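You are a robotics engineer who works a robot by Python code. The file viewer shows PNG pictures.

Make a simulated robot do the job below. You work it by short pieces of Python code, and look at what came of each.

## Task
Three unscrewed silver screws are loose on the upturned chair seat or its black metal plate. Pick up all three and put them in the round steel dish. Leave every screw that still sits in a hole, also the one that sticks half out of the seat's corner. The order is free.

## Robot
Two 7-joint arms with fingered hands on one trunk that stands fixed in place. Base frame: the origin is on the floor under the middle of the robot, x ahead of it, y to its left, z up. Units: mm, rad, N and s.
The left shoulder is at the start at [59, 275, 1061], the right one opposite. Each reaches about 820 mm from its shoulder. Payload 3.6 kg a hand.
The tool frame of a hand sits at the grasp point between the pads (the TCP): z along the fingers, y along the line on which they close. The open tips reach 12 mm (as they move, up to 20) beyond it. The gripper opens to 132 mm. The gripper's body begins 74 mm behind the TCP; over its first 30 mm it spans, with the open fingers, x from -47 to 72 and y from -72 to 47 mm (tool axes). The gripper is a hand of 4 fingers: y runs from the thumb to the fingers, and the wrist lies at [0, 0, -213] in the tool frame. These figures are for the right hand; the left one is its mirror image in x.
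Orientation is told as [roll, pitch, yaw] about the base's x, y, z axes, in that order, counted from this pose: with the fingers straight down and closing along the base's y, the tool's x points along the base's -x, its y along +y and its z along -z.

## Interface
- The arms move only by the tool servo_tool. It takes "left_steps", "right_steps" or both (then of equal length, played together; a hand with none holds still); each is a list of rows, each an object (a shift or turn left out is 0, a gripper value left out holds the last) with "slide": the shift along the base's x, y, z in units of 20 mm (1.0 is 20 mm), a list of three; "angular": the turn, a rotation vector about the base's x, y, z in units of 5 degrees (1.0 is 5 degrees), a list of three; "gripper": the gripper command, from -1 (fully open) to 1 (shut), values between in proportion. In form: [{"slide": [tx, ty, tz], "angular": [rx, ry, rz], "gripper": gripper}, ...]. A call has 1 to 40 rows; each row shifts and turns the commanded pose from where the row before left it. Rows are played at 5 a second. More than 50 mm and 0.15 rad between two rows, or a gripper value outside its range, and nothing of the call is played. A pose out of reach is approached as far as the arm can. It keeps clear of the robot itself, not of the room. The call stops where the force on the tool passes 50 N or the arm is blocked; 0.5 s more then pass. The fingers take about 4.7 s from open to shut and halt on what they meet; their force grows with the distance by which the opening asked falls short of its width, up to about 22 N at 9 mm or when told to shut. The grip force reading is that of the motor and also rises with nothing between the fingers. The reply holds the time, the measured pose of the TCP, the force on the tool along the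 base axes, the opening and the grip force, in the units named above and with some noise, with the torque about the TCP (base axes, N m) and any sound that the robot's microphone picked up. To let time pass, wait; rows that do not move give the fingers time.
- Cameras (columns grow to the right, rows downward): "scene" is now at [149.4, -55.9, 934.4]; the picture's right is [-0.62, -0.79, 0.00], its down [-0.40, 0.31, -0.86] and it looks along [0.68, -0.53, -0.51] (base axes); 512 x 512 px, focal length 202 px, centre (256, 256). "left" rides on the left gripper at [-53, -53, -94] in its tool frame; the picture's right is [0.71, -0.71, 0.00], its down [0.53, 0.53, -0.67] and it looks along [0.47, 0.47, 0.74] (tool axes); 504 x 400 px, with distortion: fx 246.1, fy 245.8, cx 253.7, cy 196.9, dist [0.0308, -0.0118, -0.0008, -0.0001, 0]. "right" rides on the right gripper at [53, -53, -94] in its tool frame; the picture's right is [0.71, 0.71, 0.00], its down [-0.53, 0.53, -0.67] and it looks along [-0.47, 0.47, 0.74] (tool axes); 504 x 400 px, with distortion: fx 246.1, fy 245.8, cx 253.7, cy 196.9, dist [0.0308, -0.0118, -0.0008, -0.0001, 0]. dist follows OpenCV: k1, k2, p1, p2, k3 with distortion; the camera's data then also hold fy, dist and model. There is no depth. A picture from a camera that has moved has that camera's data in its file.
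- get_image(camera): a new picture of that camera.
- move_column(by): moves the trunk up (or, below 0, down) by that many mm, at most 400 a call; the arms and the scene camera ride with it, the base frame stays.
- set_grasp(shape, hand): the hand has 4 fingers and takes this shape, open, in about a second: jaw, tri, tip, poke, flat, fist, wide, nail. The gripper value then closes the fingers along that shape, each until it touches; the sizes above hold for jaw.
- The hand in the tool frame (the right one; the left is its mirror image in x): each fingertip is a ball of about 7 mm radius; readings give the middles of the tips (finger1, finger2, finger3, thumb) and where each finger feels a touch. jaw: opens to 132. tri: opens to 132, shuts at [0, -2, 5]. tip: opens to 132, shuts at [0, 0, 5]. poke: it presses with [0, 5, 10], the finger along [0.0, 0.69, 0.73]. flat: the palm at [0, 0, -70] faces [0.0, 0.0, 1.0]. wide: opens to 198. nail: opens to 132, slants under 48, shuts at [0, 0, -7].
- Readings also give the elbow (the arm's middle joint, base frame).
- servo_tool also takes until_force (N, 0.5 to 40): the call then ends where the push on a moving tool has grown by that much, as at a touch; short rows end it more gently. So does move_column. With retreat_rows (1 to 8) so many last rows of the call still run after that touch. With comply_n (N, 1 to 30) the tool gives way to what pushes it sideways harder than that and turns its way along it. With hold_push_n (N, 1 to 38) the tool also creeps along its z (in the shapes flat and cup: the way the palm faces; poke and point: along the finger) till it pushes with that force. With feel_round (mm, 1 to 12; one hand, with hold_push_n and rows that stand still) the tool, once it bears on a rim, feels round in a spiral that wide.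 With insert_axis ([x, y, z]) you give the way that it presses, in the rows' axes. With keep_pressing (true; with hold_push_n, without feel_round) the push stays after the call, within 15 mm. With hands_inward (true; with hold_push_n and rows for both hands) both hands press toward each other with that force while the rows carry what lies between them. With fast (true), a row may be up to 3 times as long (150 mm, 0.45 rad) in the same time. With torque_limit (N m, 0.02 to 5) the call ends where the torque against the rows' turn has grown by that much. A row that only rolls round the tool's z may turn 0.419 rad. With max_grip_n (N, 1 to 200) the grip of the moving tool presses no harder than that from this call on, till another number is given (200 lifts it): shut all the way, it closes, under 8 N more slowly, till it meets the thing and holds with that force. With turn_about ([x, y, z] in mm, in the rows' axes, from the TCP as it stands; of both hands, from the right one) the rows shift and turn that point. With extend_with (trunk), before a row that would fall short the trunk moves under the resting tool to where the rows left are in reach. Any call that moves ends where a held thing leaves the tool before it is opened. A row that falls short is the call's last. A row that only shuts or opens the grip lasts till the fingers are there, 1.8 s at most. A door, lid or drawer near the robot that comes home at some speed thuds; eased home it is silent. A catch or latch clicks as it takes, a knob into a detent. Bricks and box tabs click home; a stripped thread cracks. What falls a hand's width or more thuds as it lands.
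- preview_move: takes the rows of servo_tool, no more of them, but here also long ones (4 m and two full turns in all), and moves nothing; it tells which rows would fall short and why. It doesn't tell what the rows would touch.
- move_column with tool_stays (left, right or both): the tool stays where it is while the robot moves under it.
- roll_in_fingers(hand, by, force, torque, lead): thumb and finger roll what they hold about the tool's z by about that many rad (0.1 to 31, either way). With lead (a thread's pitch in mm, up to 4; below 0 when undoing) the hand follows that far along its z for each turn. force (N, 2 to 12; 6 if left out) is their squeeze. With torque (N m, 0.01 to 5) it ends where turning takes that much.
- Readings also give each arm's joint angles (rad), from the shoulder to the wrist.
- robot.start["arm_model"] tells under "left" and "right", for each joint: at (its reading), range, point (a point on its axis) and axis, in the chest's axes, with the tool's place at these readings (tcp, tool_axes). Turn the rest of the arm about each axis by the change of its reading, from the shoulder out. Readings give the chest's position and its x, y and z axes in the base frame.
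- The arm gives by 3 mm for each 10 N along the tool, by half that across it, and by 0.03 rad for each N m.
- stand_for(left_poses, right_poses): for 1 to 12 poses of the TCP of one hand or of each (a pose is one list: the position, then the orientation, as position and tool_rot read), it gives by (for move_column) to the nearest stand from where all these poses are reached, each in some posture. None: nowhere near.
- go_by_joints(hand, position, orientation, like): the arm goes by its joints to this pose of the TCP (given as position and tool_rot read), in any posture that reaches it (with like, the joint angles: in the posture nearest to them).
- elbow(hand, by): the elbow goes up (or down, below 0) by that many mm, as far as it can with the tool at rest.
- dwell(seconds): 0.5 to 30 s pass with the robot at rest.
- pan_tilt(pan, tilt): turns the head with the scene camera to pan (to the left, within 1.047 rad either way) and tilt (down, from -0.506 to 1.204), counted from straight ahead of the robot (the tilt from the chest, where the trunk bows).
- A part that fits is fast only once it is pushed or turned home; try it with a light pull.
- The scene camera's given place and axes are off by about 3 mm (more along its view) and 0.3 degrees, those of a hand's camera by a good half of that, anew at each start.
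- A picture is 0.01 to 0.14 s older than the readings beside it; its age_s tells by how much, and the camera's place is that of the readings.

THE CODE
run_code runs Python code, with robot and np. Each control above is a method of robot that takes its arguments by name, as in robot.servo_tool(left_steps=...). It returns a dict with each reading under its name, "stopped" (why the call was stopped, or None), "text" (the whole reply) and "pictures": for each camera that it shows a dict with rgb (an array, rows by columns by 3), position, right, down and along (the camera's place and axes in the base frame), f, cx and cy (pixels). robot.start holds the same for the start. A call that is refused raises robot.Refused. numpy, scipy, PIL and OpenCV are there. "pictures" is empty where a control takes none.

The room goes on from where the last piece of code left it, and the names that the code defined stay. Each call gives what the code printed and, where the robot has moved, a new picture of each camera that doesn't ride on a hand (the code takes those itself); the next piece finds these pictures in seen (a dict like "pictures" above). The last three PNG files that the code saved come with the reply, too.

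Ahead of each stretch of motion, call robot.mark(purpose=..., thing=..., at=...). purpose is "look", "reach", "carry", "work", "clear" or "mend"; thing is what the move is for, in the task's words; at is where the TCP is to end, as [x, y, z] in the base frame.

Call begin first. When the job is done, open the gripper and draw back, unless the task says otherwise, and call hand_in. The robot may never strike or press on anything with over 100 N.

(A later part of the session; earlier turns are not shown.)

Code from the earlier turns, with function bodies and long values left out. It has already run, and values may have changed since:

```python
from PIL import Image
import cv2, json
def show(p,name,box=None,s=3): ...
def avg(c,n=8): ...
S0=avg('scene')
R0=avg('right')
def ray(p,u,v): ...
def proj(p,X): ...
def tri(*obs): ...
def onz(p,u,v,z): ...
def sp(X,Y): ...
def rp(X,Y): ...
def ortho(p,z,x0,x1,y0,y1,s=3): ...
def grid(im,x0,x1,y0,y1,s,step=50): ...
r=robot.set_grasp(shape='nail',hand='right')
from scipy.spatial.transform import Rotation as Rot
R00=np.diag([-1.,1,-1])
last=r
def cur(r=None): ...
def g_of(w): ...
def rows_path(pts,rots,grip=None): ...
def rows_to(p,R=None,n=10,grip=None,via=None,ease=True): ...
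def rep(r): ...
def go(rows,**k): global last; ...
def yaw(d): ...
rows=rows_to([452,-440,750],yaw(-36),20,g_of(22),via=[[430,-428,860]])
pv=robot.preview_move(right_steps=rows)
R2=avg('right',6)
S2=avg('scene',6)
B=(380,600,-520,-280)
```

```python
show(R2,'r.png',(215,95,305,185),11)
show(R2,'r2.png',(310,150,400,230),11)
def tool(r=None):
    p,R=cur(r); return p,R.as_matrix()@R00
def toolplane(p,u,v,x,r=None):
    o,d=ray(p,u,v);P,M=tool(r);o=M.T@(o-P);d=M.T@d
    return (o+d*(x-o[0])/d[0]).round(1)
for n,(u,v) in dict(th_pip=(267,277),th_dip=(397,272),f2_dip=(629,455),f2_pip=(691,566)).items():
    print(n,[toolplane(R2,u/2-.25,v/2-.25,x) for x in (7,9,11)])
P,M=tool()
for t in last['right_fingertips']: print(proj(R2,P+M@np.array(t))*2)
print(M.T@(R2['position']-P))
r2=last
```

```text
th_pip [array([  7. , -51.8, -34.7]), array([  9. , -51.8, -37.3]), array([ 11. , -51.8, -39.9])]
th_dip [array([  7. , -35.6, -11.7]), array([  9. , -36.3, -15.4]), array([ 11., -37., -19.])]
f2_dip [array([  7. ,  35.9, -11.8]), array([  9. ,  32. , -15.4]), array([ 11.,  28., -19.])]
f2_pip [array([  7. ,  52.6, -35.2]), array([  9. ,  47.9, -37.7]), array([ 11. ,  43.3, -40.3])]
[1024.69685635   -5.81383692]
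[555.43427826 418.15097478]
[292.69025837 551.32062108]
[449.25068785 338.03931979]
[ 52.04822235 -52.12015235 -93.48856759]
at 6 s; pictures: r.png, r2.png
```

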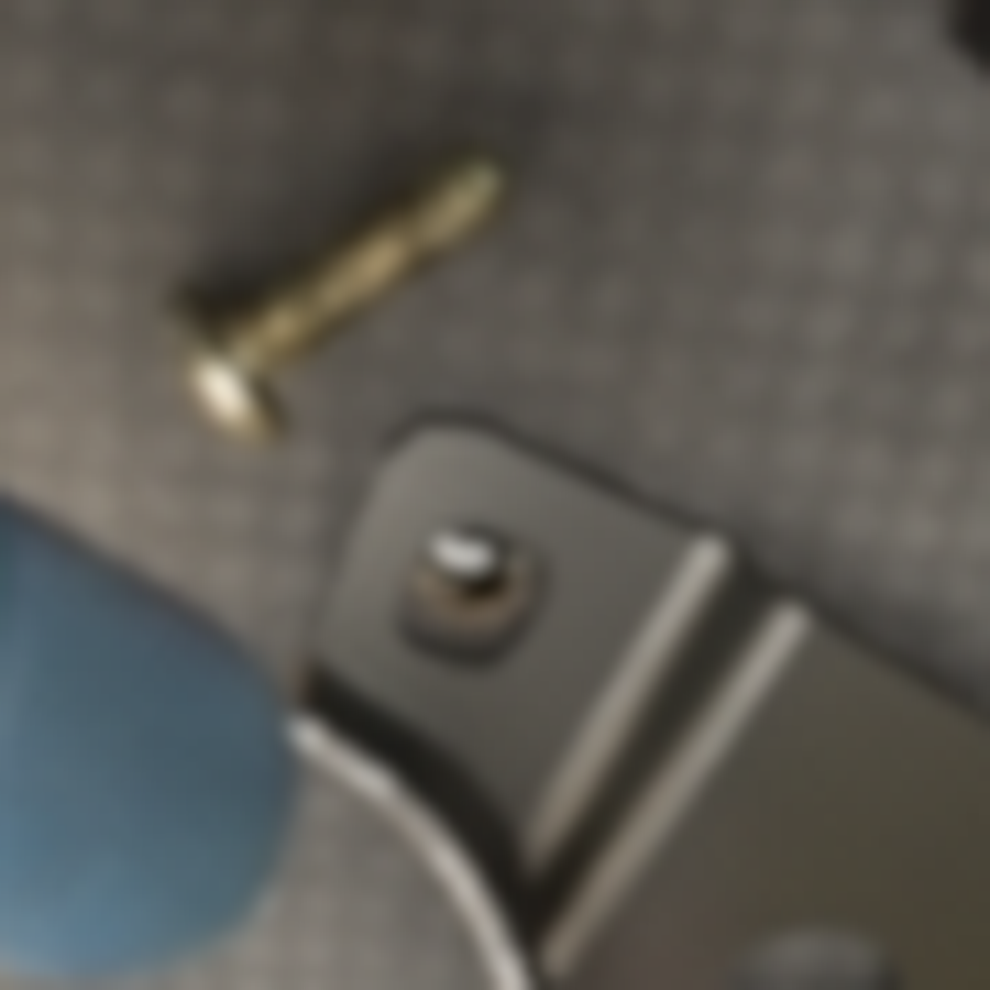

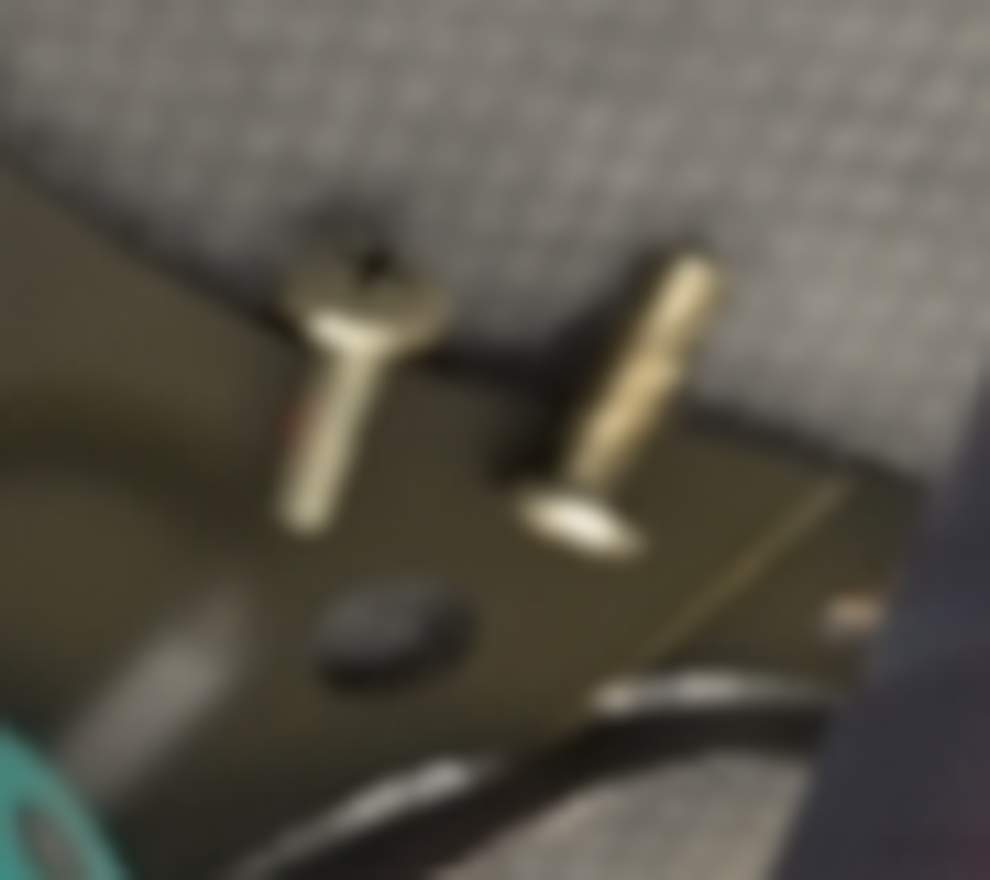

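```python
def qa(X,Y): return (R2,215+X/11-.5,95+Y/11-.5)
def qb(X,Y): return (R2,310+X/11-.5,150+Y/11-.5)
def q2(X,Y): return (R2,X/2-.25,Y/2-.25)
for n,a,b,c in [('Ah',(768,338),(312,182),qa(222,365)),('At',(765,390),(425,182),qa(495,170)),('Bh',(420,395),(610,588),qb(368,295)),('Bt',(362,372),(570,655),qb(303,525)),('Ch',(315,390),(650,692),qb(570,505)),('Ct',(335,460),(715,648),qb(697,258)),('hole',(665,352),(360,302),qa(472,592)),('sd neck',(818,412),(595,200),q2(612,167)),('dimple',(495,325),(410,510),q2(578,371)),('dimple2',(275,362),(590,715),qb(393,632)),('boxR',(450,160),(215,665),q2(531,484)),('flange end',(675,312),(280,305),qa(298,728))]:
    print(n,tri(rp(*b),c),tri(sp(*a),c),tri(sp(*a),rp(*b),c))
print('sd tip',tri((R0,255/2-.5,52/2-.5),q2(288,108)),tri((S0,140+912/5-.5,180+328/5-.5),q2(288,108)))
```

```text
Ah (array([ 449.3, -453.1,  699. ]), [0.3, 0.3]) (array([ 468.1, -452.4,  666.3]), [2.3, 2.3]) (array([ 467.5, -453.2,  665.7]), [3.4, 2.2, 1.3])
At (array([ 443.4, -437.8,  678.8]), [0.5, 0.5]) (array([ 452.8, -435.1,  662.6]), [2.5, 2.5]) (array([ 452.5, -436.3,  661.7]), [3.6, 2.4, 1.6])
Bh (array([ 491.8, -356.9,  676.7]), [0.9, 0.9]) (array([ 498.5, -351.3,  669.4]), [2.5, 2.5]) (array([ 498.6, -352.8,  668.7]), [3.4, 2.5, 2.3])
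Bt (array([ 514.7, -352.8,  676.6]), [0.2, 0.2]) (array([ 521.2, -348.1,  669.1]), [0.5, 0.5]) (array([ 521.2, -349.2,  668.6]), [1.3, 1.9, 1.1])
Ch (array([ 508.4, -332.9,  678. ]), [0.4, 0.4]) (array([ 514. , -327.9,  672.8]), [1.8, 1.8]) (array([ 513.9, -329.1,  672.2]), [2.7, 2.2, 1.4])
Ct (array([ 492.2, -326. ,  666.2]), [1.8, 1.8]) (array([ 495.9, -321.4,  662. ]), [2.7, 2.7]) (array([ 496.6, -322.6,  661.4]), [3.0, 1.9, 3.0])
hole (array([ 470.3, -434.7,  684.9]), [0.0, 0.0]) (array([ 486.8, -431.2,  660.8]), [2.3, 2.3]) (array([ 486.2, -432.4,  659.9]), [3.7, 3.0, 1.3])
sd neck (array([ 421.3, -412. ,  680.6]), [0.5, 0.5]) (array([ 420.8, -412.1,  680.8]), [0.9, 0.9]) (array([ 420.8, -412.2,  680.7]), [0.8, 0.1, 0.9])
dimple (array([ 506.6, -401.3,  678.9]), [0.8, 0.8]) (array([ 518.8, -395.8,  666.7]), [3.0, 3.0]) (array([ 518.4, -397.5,  665.7]), [4.5, 3.5, 2.1])
dimple2 (array([ 528.4, -338.1,  673. ]), [0.1, 0.1]) (array([ 536.8, -332.6,  668.1]), [3.3, 3.3]) (array([ 535.6, -333.9,  667.4]), [5.0, 3.6, 1.8])
boxR (array([ 556.7, -413.8,  703.4]), [0.8, 0.8]) (array([ 561.2, -412. ,  700. ]), [0.6, 0.6]) (array([ 561.3, -412.8,  699.5]), [1.1, 1.5, 0.8])
flange end (array([ 477.3, -445.6,  693.8]), [0.2, 0.2]) (array([ 496.9, -443.8,  666. ]), [1.3, 1.3]) (array([ 496.2, -444.7,  665.3]), [2.5, 2.7, 0.6])
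sd tip (array([ 423.2, -513.9,  671.1]), [0.4, 0.4]) (array([ 425.5, -510.9,  675.5]), [3.6, 3.6])
at 6 s; pictures: none, as the robot has not moved
```

```python
robot.mark(purpose='reach',thing='loose silver screw on the seat',at=[462,-446,688])
go(rows_to([462.5,-445.5,688],yaw(-36),8,g_of(18),via=[[462,-445.5,725]]))
R3=avg('right',6);show(R3,'r.png',None,2);r3=last
show(R3,'r2.png',(200,120,310,230),9)
S3=avg('scene',6);show(S3,'s.png',(240,190,350,300),9)
```

```text
t 8.1 stopped None
right_position: [463.7, -444.8, 686.0]
right_tool_rot: [0.002, 0.002, -0.629]
right_contact_force: [0.2, 0.0, 0.3]
right_wrist_torque: [0.02, -0.02, -0.03]
right_finger_gap: 17.6
right_finger_force: 0.2
right_shape: nail
right_fingertips: [[96.6, -0.3, -9.3], [0.3, 15.4, -6.8], [-96.6, 0.3, -10.1], [0.3, -16.4, -6.6]]
right_joint angles: [0.632, 1.136, -0.644, 1.571, -1.906, 1.484, 2.632]
right_elbow: [190.8, -542.5, 933.6]
right joints allow a turn about the tool's z of: [0.349, -5.585]
at 8 s; pictures: scene, r.png, r2.png, s.png
```

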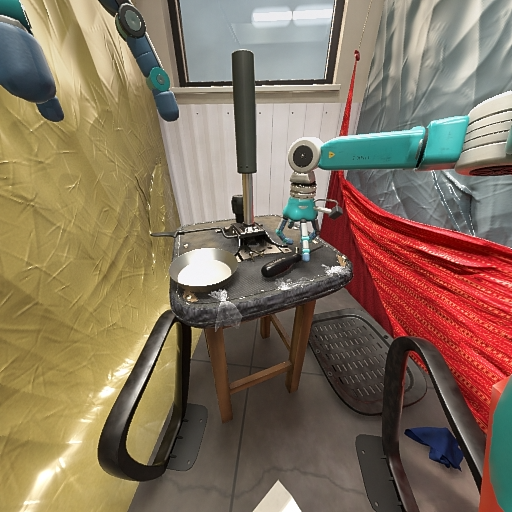

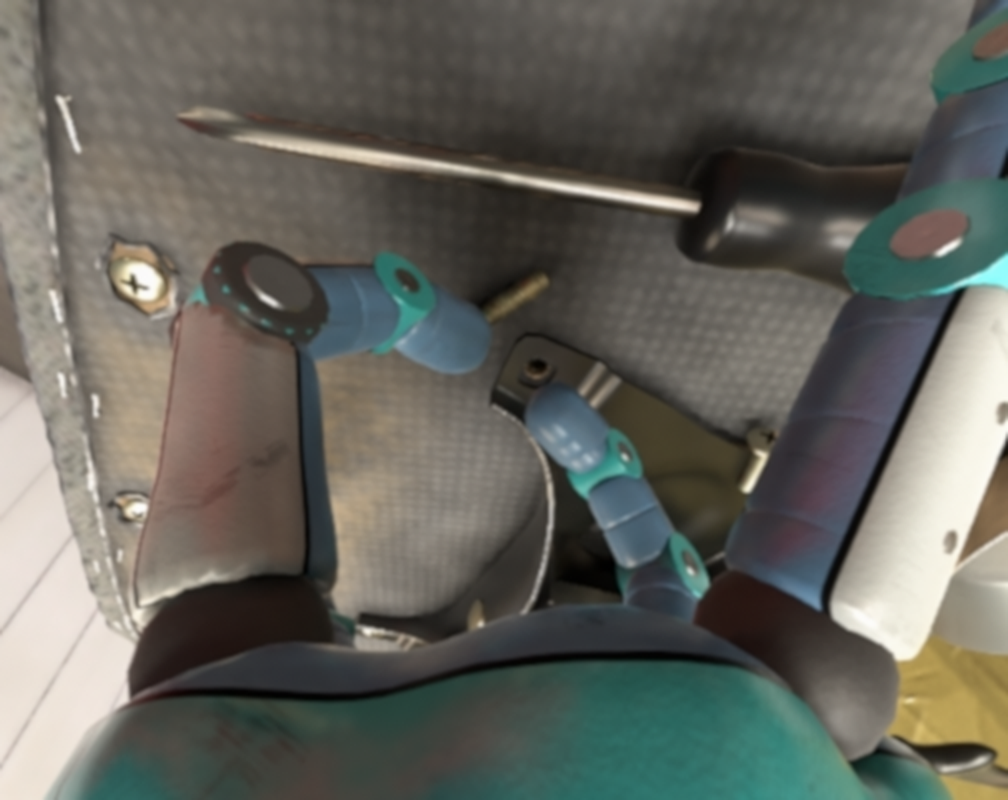

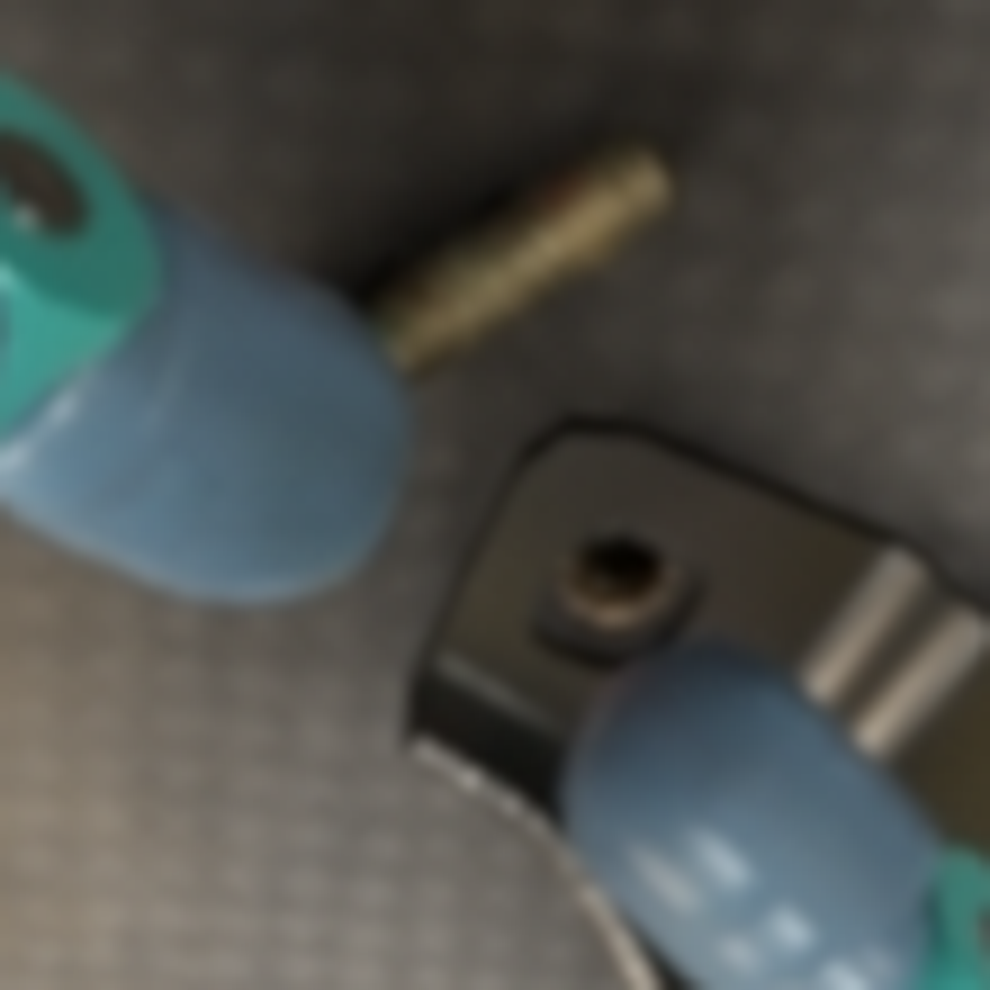

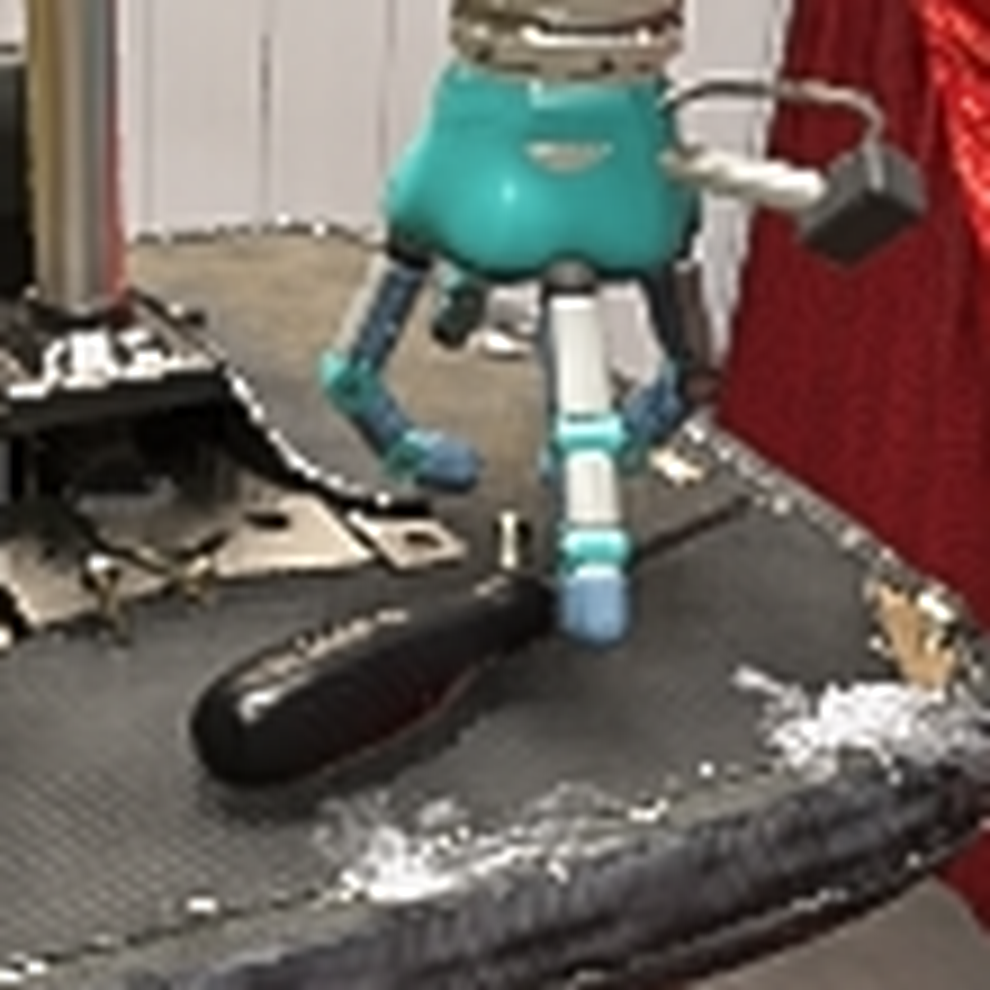

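```python
def q3(X,Y): return (R3,200+X/9-.5,120+Y/9-.5)
def q3f(X,Y): return (R3,X/2-.25,Y/2-.25)
print('At',tri(q3(660,170),qa(497,168)))
print('hole',tri(q3(620,592),qa(472,592)))
print('flange',tri(q3(415,745),qa(295,728)))
print('step1',tri(q3(905,555),qa(715,540)))
print('step2',tri(q3(970,618),qa(797,607)))
print('sd tip',tri(q3f(178,117),q2(288,108)))
print('sd neck',tri(q3f(699,205),q2(612,167)))
print('seatscrew',tri(q3f(135,283),q2(238,225)))
print('Bh',tri(q3f(765,436),qb(372,266)))
print('Bt',tri(q3f(745,491),qb(303,530)))
B=(400,520,-510,-390)
Image.fromarray(np.hstack([grid(ortho(p,662,*B,6),*B,6,10) for p in (R2,R3)])).save('o1.png')
```

```text
At (array([ 450.7, -436.4,  662. ]), [0.4, 0.4])
hole (array([ 485.7, -432. ,  658.4]), [0.1, 0.1])
flange (array([ 495.8, -444.8,  665.8]), [0.4, 0.4])
step1 (array([ 474.8, -415.2,  664.6]), [0.0, 0.0])
step2 (array([ 482.4, -407.1,  660.3]), [0.6, 0.6])
sd tip (array([ 420. , -509.9,  683.5]), [0.2, 0.2])
sd neck (array([ 423.2, -410.1,  674.4]), [0.2, 0.2])
seatscrew (array([ 466. , -539. ,  668.4]), [0.5, 0.5])
Bh (array([ 495.8, -351.9,  665.6]), [0.5, 0.5])
Bt (array([ 520.5, -348.7,  669.9]), [0.1, 0.1])
at 8 s; pictures: o1.png
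```

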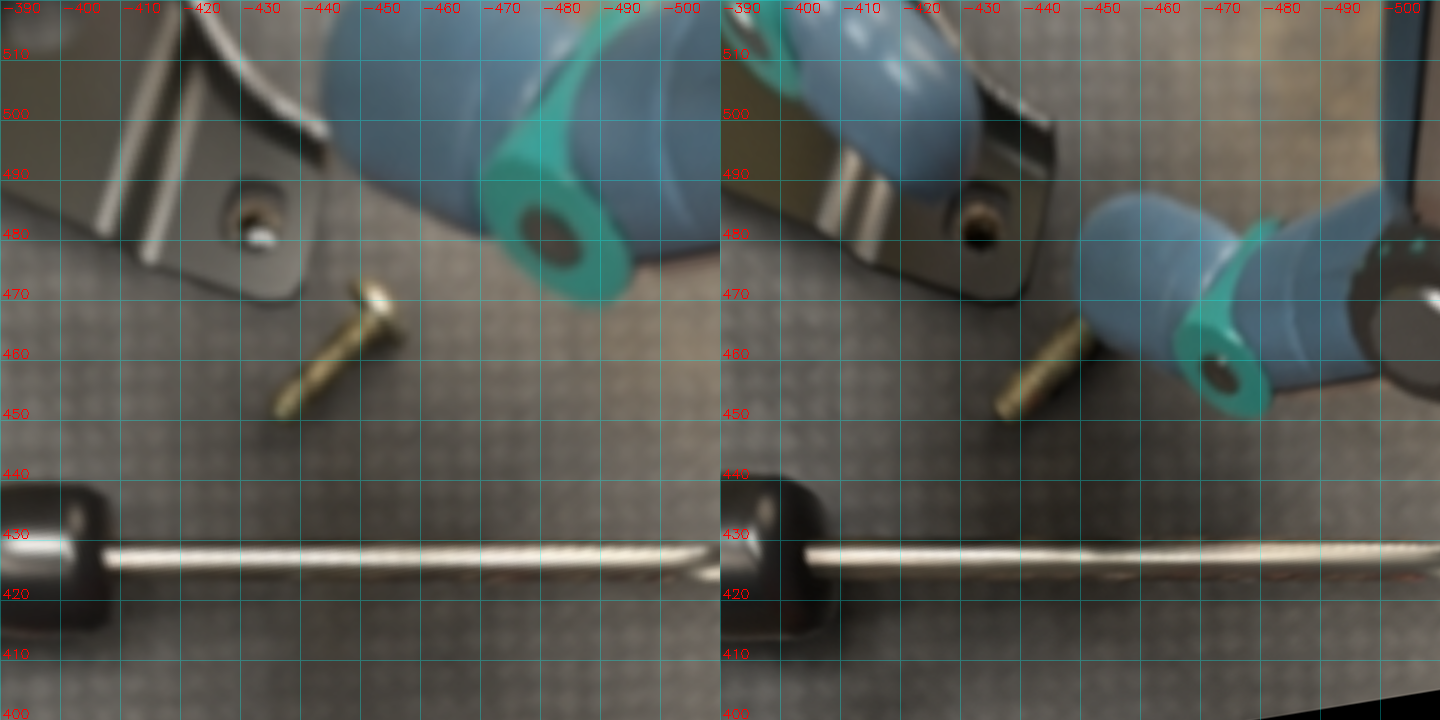

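```python
robot.mark(purpose='reach',thing='loose silver screw on the seat',at=[460.5,-446.5,660])
go(rows_to([460.5,-446.5,658.5],None,8,via=[[460.5,-446.5,676],[460.5,-446.5,666]]),until_force=2.5)
R4=avg('right',4);show(R4,'r.png',None,2)
```

```text
t 10.5 stopped stopped in row 8 (right hand): the force on the tool changed by as much as was asked; the commanded pose now lies on the row's line, as far along as the tool got
right_position: [461.5, -445.8, 660.9]
right_tool_rot: [0.004, 0.0, -0.629]
right_contact_force: [-0.7, -0.2, 2.3]
right_wrist_torque: [0.05, -0.04, -0.01]
right_finger_gap: 17.4
right_finger_force: 0.0
right_shape: nail
right_fingertips: [[96.6, -0.3, -9.3], [0.3, 15.4, -6.8], [-96.6, 0.3, -10.1], [0.3, -16.4, -6.6]]
right_touch: [-, [-3.1, 12.6, -1.7], -, -]
right_joint angles: [0.609, 1.107, -0.663, 1.534, -1.937, 1.435, 2.616]
right_elbow: [189.3, -536.2, 927.7]
right joints allow a turn about the tool's z of: [0.873, -5.585]
stopped in row 8 (right hand): the force on the tool changed by as much as was asked; the commanded pose now lies on the row's line, as far along as the tool got
at 10 s; pictures: scene, r.png
```

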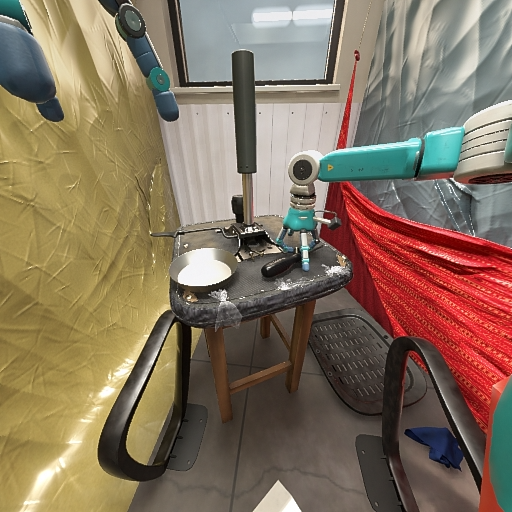

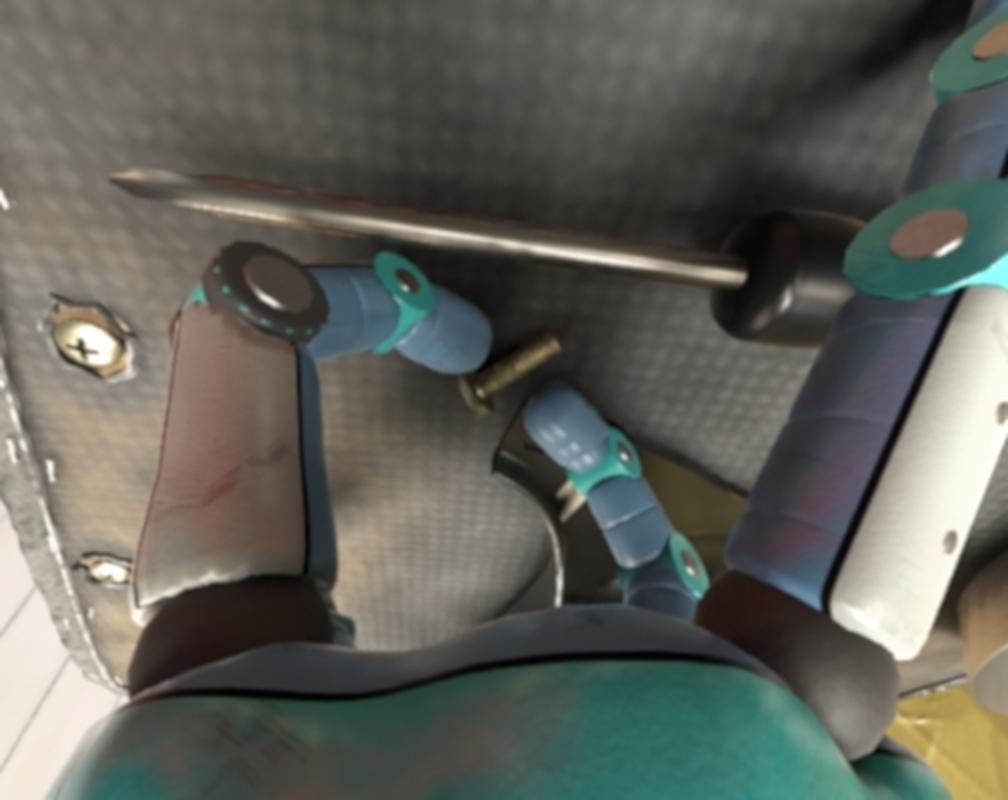

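```python
robot.mark(purpose='reach',thing='loose silver screw on the seat',at=[460.5,-446.5,660])
go([{'slide':[-0.04,-0.04,0],'gripper':1}]+[{'gripper':1}]*4,hold_push_n=3,max_grip_n=5)
R5=avg('right',4);show(R5,'r.png',(170,110,340,260),6)
```

```text
t 12.0 stopped None
right_position: [461.1, -447.2, 661.1]
right_tool_rot: [0.002, 0.002, -0.629]
right_contact_force: [-0.3, -0.6, 2.0]
right_mean force: [0.08, 0.35, 1.43]
right_wrist_torque: [0.01, 0.01, -0.03]
right_finger_gap: 1.2
right_finger_force: 5.2
right_shape: nail
right_fingertips: [[91.5, -0.3, -5.4], [0.3, 8.2, -7.5], [-91.2, 0.7, -5.0], [0.0, -5.2, -6.4]]
right_touch: [[91.2, -0.4, 1.1], [1.3, 2.9, -3.8], [-91.3, -0.1, 1.0], [-1.3, -1.6, -6.0]]
right_joint angles: [0.606, 1.108, -0.661, 1.532, -1.936, 1.433, 2.613]
right_elbow: [189.5, -537.4, 926.6]
right joints allow a turn about the tool's z of: [0.873, -5.585]
at 12 s; pictures: scene, r.png
```

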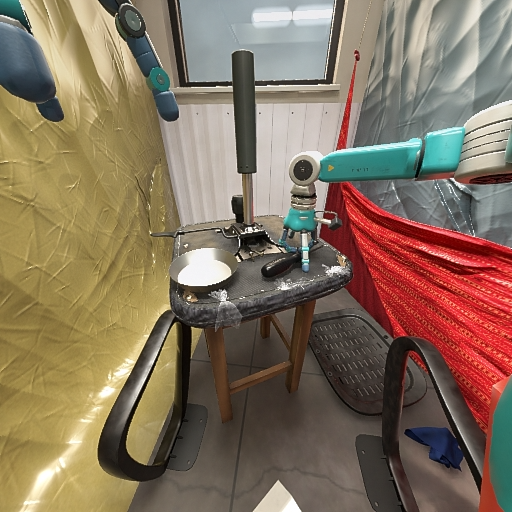

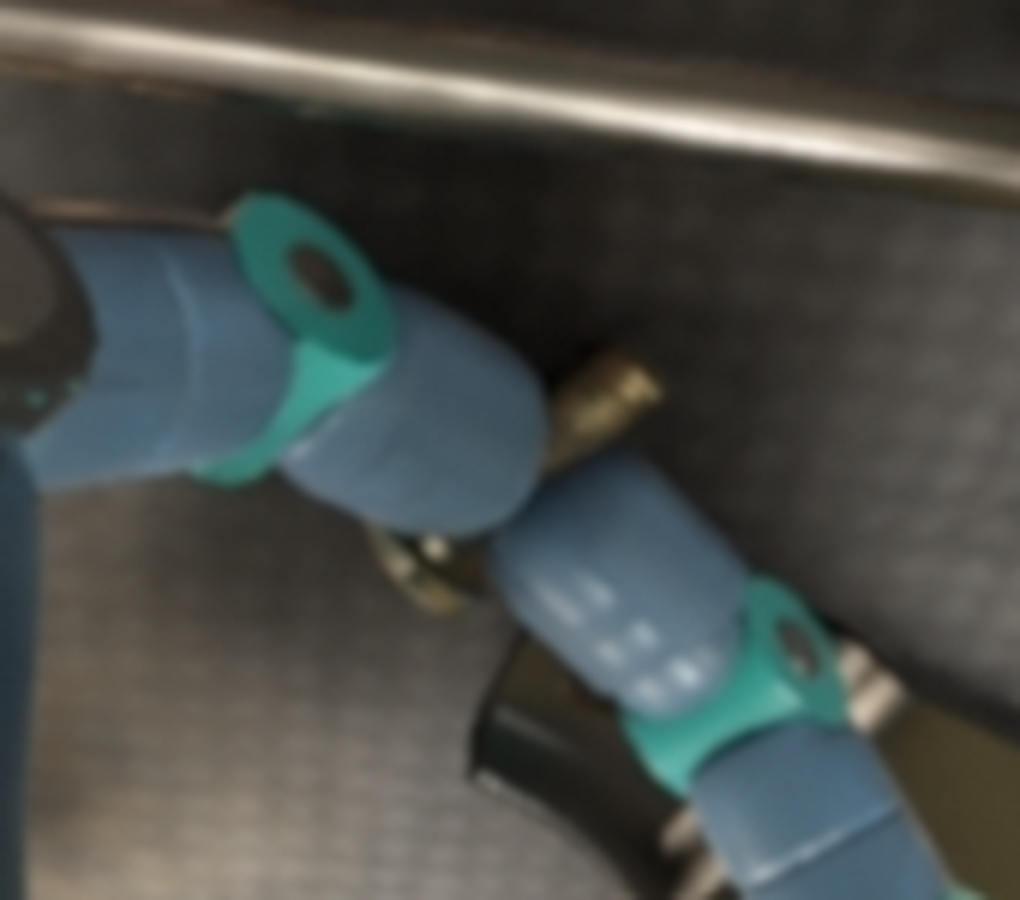

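```python
robot.mark(purpose='carry',thing='loose silver screw',at=[461,-447,701])
go([{'slide':[0,0,0.4]}]*5)
R6=avg('right',4);show(R6,'r.png',None,2)
```

```text
t 13.4 stopped None
right_position: [461.4, -447.0, 700.3]
right_tool_rot: [0.002, 0.0, -0.629]
right_contact_force: [0.0, -0.1, 0.2]
right_wrist_torque: [-0.03, 0.04, 0.0]
right_finger_gap: 0.5
right_finger_force: 5.4
right_shape: nail
right_fingertips: [[79.9, 0.4, 1.6], [0.3, 8.2, -7.5], [-83.3, -0.1, 0.3], [0.0, -5.2, -6.4]]
right_touch: [-, [0.2, 2.7, -2.2], -, [-0.9, -1.9, -2.8]]
right_joint angles: [0.635, 1.162, -0.628, 1.6, -1.885, 1.504, 2.642]
right_elbow: [191.1, -543.7, 941.7]
right joints allow a turn about the tool's z of: [0.349, -5.585]
at 13 s; pictures: scene, r.png
```

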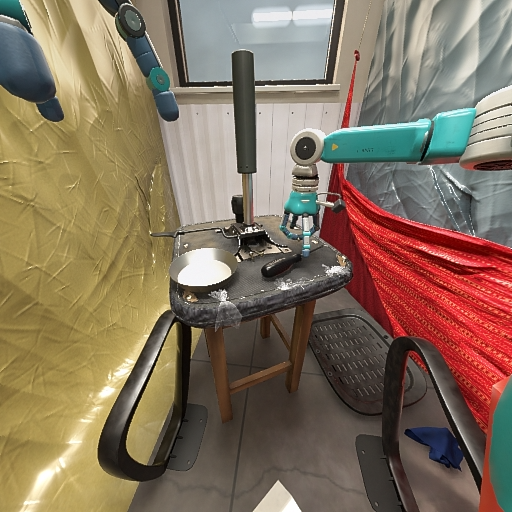

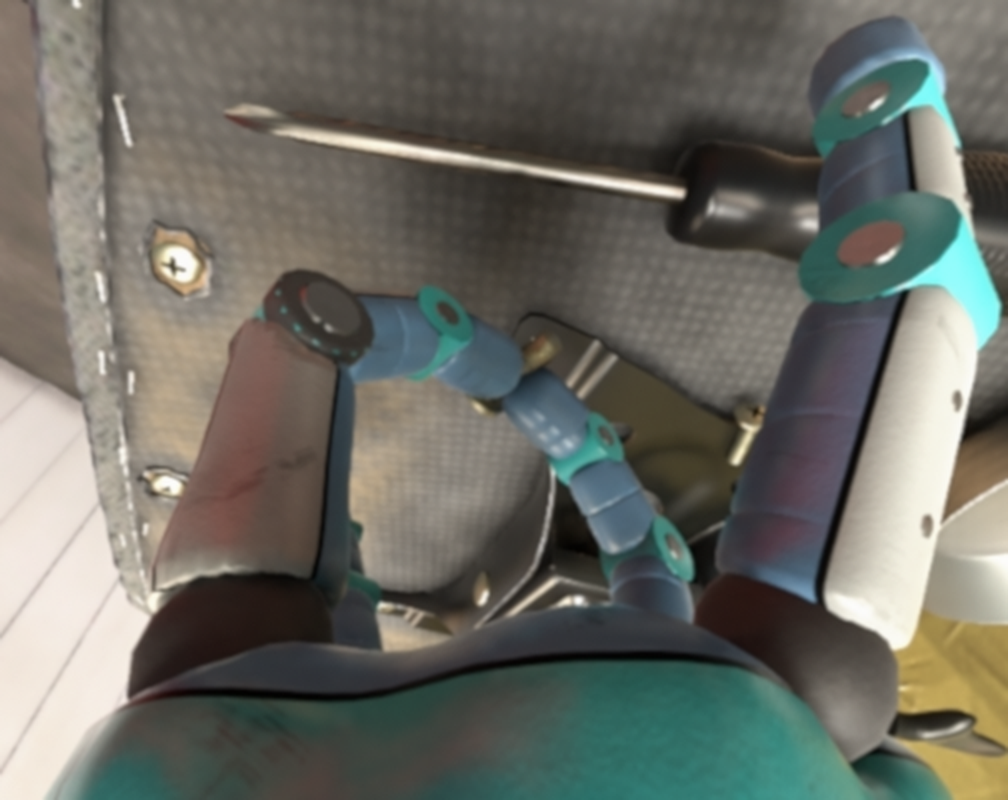

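```python
from scipy.optimize import least_squares
rimS=[(140+x/5-.5,180+y/5-.5) for x,y in [(146,450),(175,390),(240,355),(330,340),(420,355),(470,385),(489,420),(470,470),(420,505),(330,530),(250,533),(180,510)]]
rimR=[(x/2-.25,y/2-.25) for x,y in [(432,395),(450,360),(505,343),(555,358),(581,400),(565,438),(505,456),(455,437)]]
def res(q): return [np.linalg.norm(onz(p,u,v,q[2])[:2]-q[:2])-q[3] for p,L in ((S0,rimS),(R0,rimR)) for u,v in L]
f=least_squares(res,[510,-200,690,70]);print(f.x,np.round(f.fun,1));dish=f.x
def overlay(p,pts,box,s):
    im=np.array(Image.fromarray(p['rgb']).crop(box).resize(((box[2]-box[0])*s,(box[3]-box[1])*s),Image.LANCZOS))
    for X in pts:
        u,v=proj(p,X);cv2.circle(im,(int((u-box[0]+.5)*s),int((v-box[1]+.5)*s)),2,(255,0,0),-1)
    return Image.fromarray(im)
circ=lambda c,z,r:[[c[0]+r*np.cos(a),c[1]+r*np.sin(a),z] for a in np.linspace(0,6.28,40)]
pts=circ(dish,dish[2],dish[3])+circ(dish,661,57)
overlay(S0,pts,(160,235,250,310),10).save('s.png');overlay(R0,pts,(205,160,305,240),10).save('r.png')
```

```text
[ 517.1018182  -199.87258478  690.41475222   76.02332436] [-1.   6.7  9.2  5.1 -4.1 -5.9 -3.4  0.2  1.2  0.4  1.  -0.4 -1.5  4.6
  5.3  2.1 -2.3 -2.1 -6.1 -9.1]
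at 13 s; pictures: s.png, r.png
```

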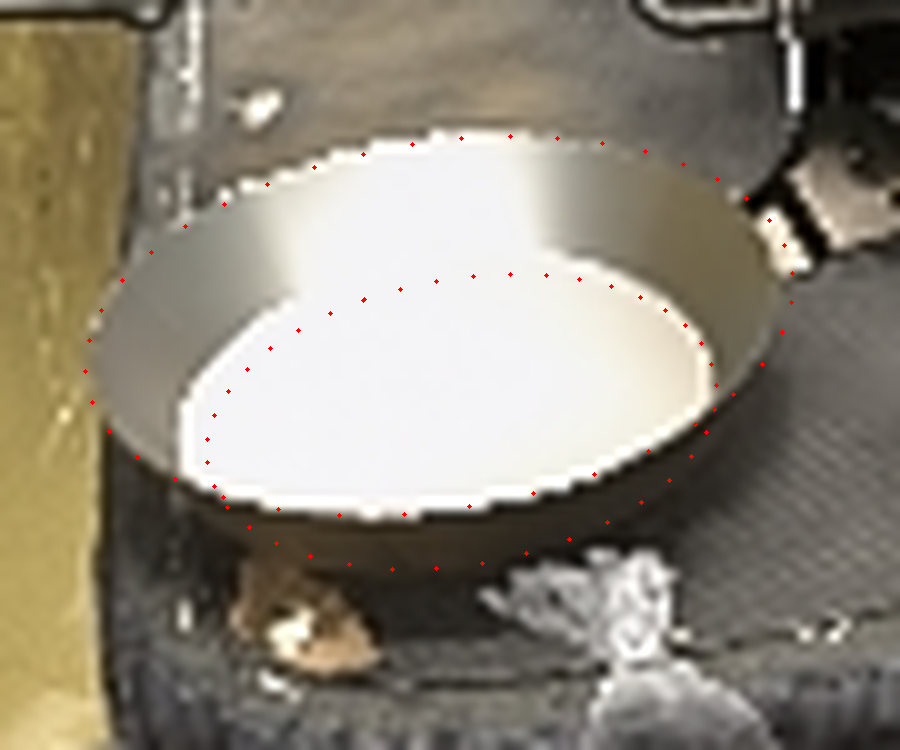

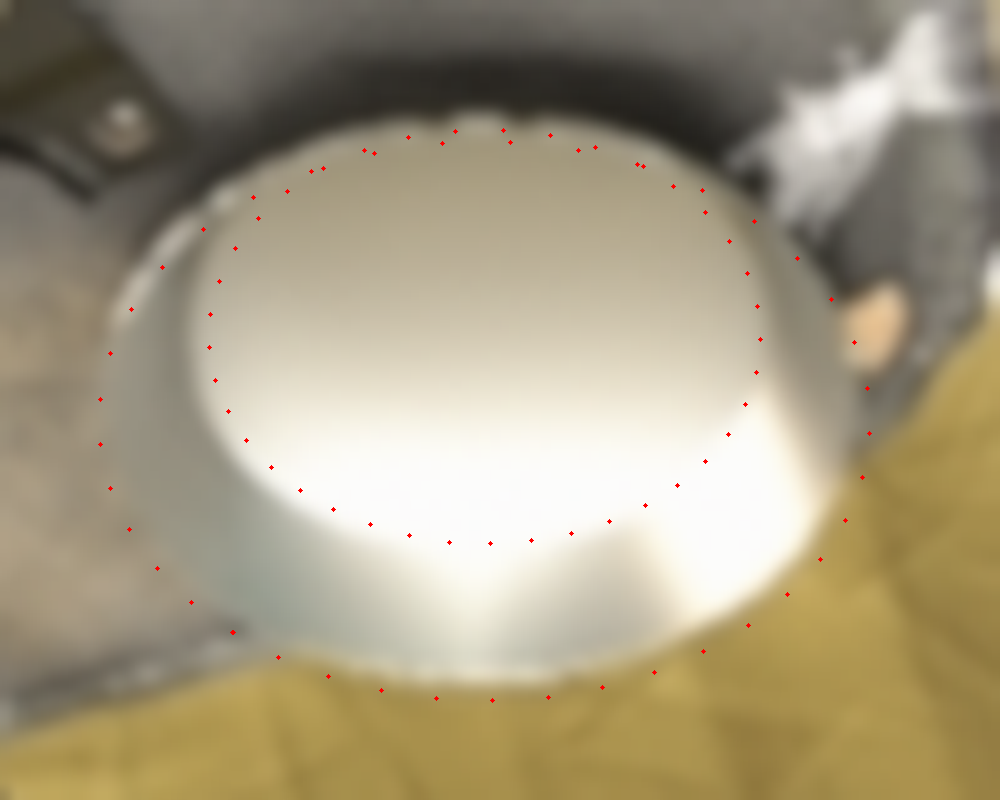

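```python
robot.mark(purpose='carry',thing='loose silver screw to the round steel dish',at=[480,-209,681])
rows=rows_to([480,-209,681],yaw(10),20,via=[[461,-440,750],[468,-300,745],[480,-209,755],[480,-209,720]])
go(rows)
R7=avg('right',4);show(R7,'r.png',None,2)
S7=avg('scene',4);show(S7,'s.png',(150,200,280,320),8)
```

```text
t 17.6 stopped None
right_position: [478.4, -210.0, 681.4]
right_tool_rot: [0.001, 0.0, 0.175]
right_contact_force: [0.7, 0.2, -0.9]
right_wrist_torque: [-0.04, 0.03, 0.04]
right_finger_gap: 0.6
right_finger_force: 4.9
right_shape: nail
right_fingertips: [[79.9, 0.4, 1.6], [0.3, 8.2, -7.5], [-84.8, 0.3, -0.6], [0.0, -5.2, -6.4]]
right_touch: [-, [0.0, 3.2, -2.0], -, [0.6, -2.3, -2.9]]
right_joint angles: [0.935, 0.726, -0.939, 1.63, -2.04, 1.592, 2.351]
right_elbow: [291.8, -430.3, 900.7]
right joints allow a turn about the tool's z of: [1.047, -5.411]
at 18 s; pictures: scene, r.png, s.png
```

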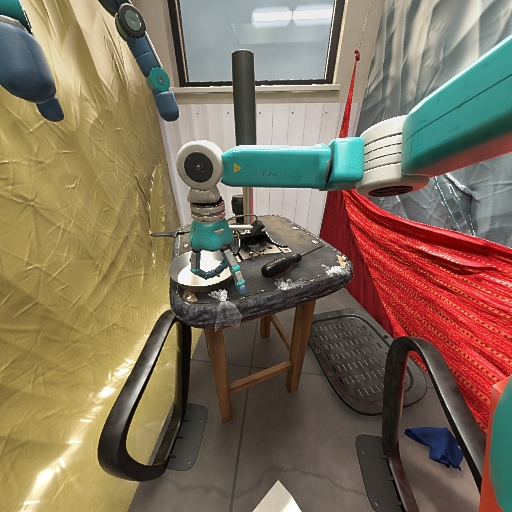

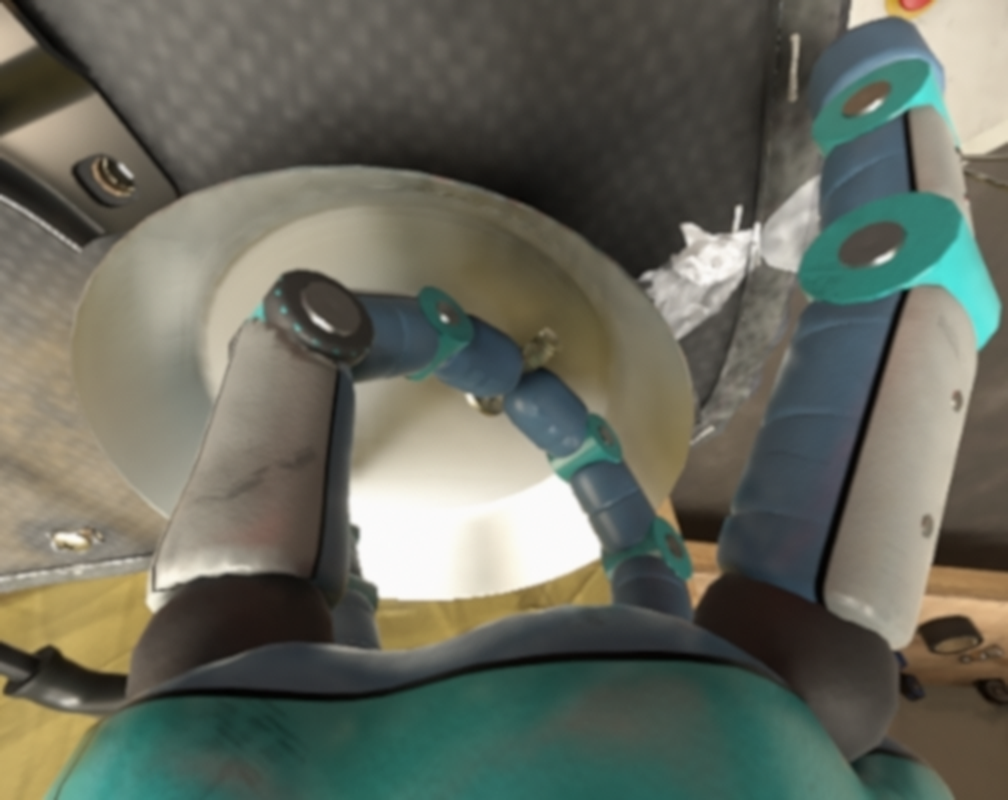

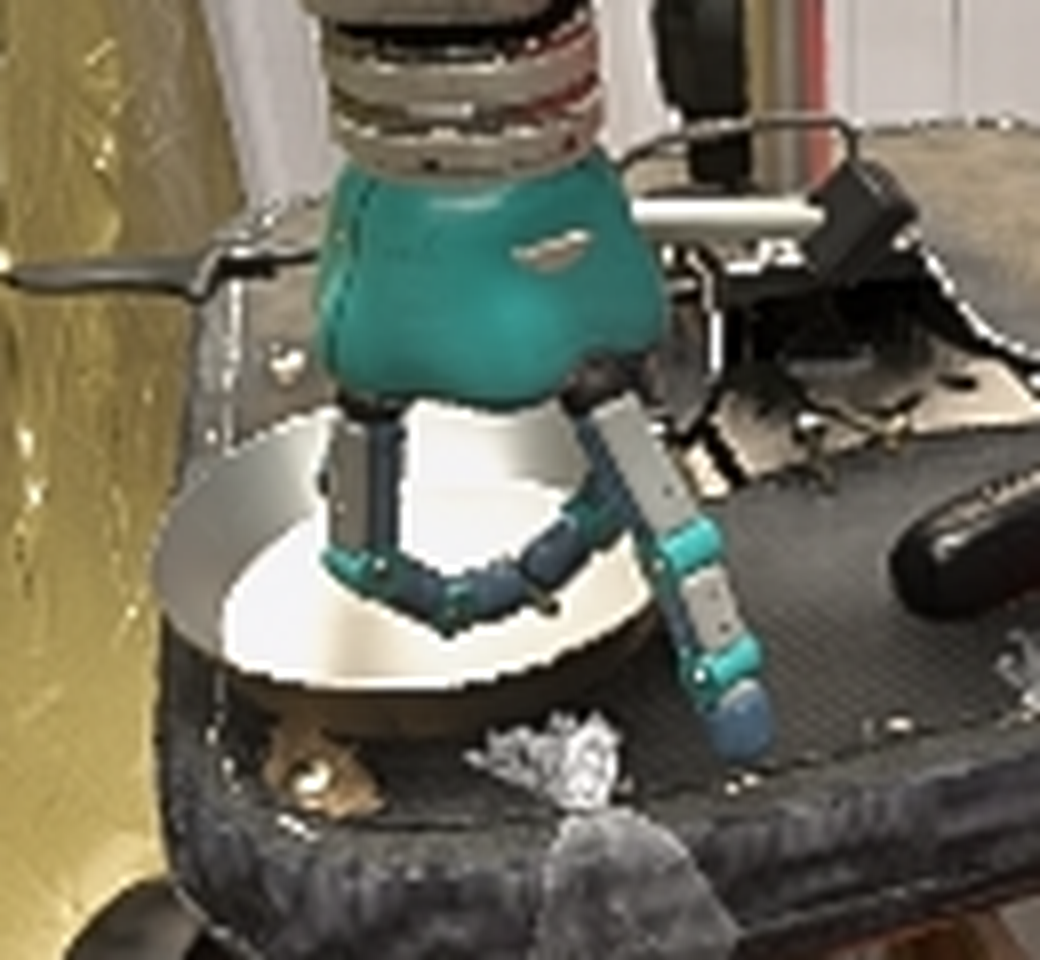

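```python
rim7=[(x/2-.25,y/2-.25) for x,y in [(72,360),(95,270),(180,197),(270,171),(360,165),(450,178),(540,213),(630,283),(680,350),(696,420),(680,480),(540,580),(420,601),(120,465)]]
def res(q): return [w*(np.linalg.norm(onz(p,u,v,q[2])[:2]-q[:2])-q[3]) for p,L,w in ((S0,rimS,.1),(R0,rimR,.3),(R7,rim7,1)) for u,v in L]
f=least_squares(res,[510,-200,690,70]);print(f.x,np.round(f.fun,1));dish=f.x
robot.mark(purpose='clear',thing='first screw in the round steel dish',at=[478,-210,677])
go([{'slide':[0,0,-0.2]}]+[{'gripper':g_of(18)}]*2)
R8=avg('right',4);show(R8,'r.png',None,2)
```

```text
[ 514.89594972 -204.1568455   689.17196891   74.82052283] [ 0.6  1.4  1.5  0.9 -0.4 -0.8 -0.7 -0.3 -0.1 -0.   0.3  0.4 -0.8  0.2
  0.3 -0.1 -0.   1.2  0.3 -1.5 -0.3  0.   0.4  0.3  0.6  0.7  0.3 -0.7
 -0.3 -0.1 -0.2 -2.   2.5 -1.2]
t 19.2 stopped None
right_position: [477.8, -209.8, 676.1]
right_tool_rot: [0.001, 0.0, 0.173]
right_contact_force: [0.3, -0.5, -0.8]
right_mean force: [-0.36, -0.26, 0.11]
right_wrist_torque: [0.03, 0.0, -0.01]
right_finger_gap: 18.1
right_finger_force: 0.1
right_shape: nail
right_fingertips: [[96.0, 0.2, -9.0], [-0.4, 14.8, -6.7], [-96.0, -0.9, -8.9], [0.2, -16.5, -6.8]]
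right_joint angles: [0.93, 0.723, -0.942, 1.623, -2.047, 1.583, 2.349]
right_elbow: [285.7, -428.9, 900.0]
right joints allow a turn about the tool's z of: [1.047, -5.411]
at 19 s; pictures: scene, r.png
```

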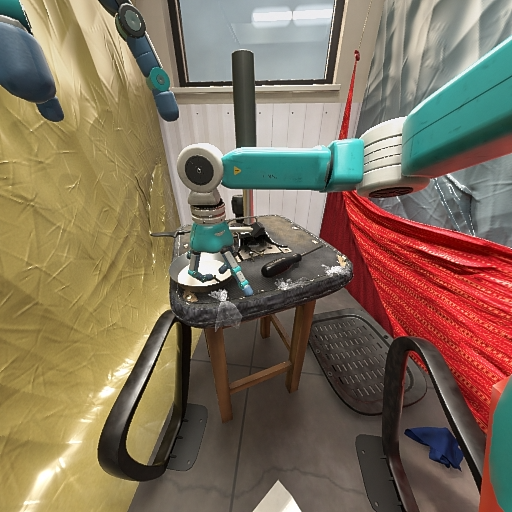

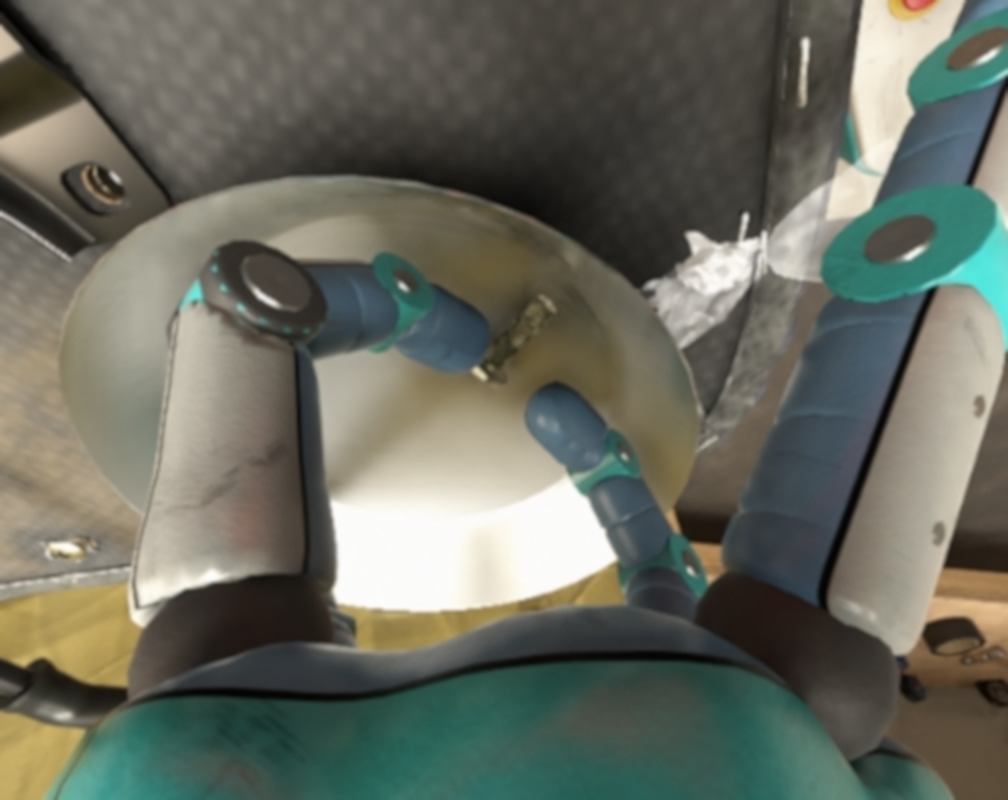

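```python
robot.mark(purpose='reach',thing='second loose silver screw, on the black metal plate',at=[504,-325.5,715])
rows=rows_to([504,-325.5,715],yaw(73),18,via=[[478,-210,740],[480,-215,745],[502,-320,745]])
for d in rows[5:]: d['gripper']=g_of(37)
print(robot.preview_move(right_steps=rows)['text'])
go(rows)
R9=avg('right',6);show(R9,'r.png',None,2);r9=last
B=(440,600,-420,-260)
Image.fromarray(grid(ortho(R9,667,*B,6),*B,6,10)).save('o1.png')
```

```text
every row is in reach
right fingertips at the last pose, as now bent (base frame): [[478.0, -416.0, 725.0], [492.0, -320.0, 723.0], [534.0, -232.0, 725.0], [521.0, -329.0, 723.0]]
t 23.1 stopped None
right_position: [505.7, -325.1, 716.0]
right_tool_rot: [0.006, -0.007, 1.279]
right_contact_force: [-0.8, 0.1, -1.0]
right_wrist_torque: [0.02, 0.03, 0.02]
right_finger_gap: 36.1
right_finger_force: 0.1
right_shape: nail
right_fingertips: [[94.7, 0.3, -7.9], [-0.2, 25.7, -6.7], [-96.0, -0.9, -8.9], [-0.2, -25.7, -7.7]]
right_joint angles: [0.979, 0.993, -0.949, 1.562, -1.841, 1.501, 0.998]
right_elbow: [270.3, -491.2, 958.0]
right joints allow a turn about the tool's z of: [2.269, -4.014]
at 23 s; pictures: scene, r.png, o1.png
```

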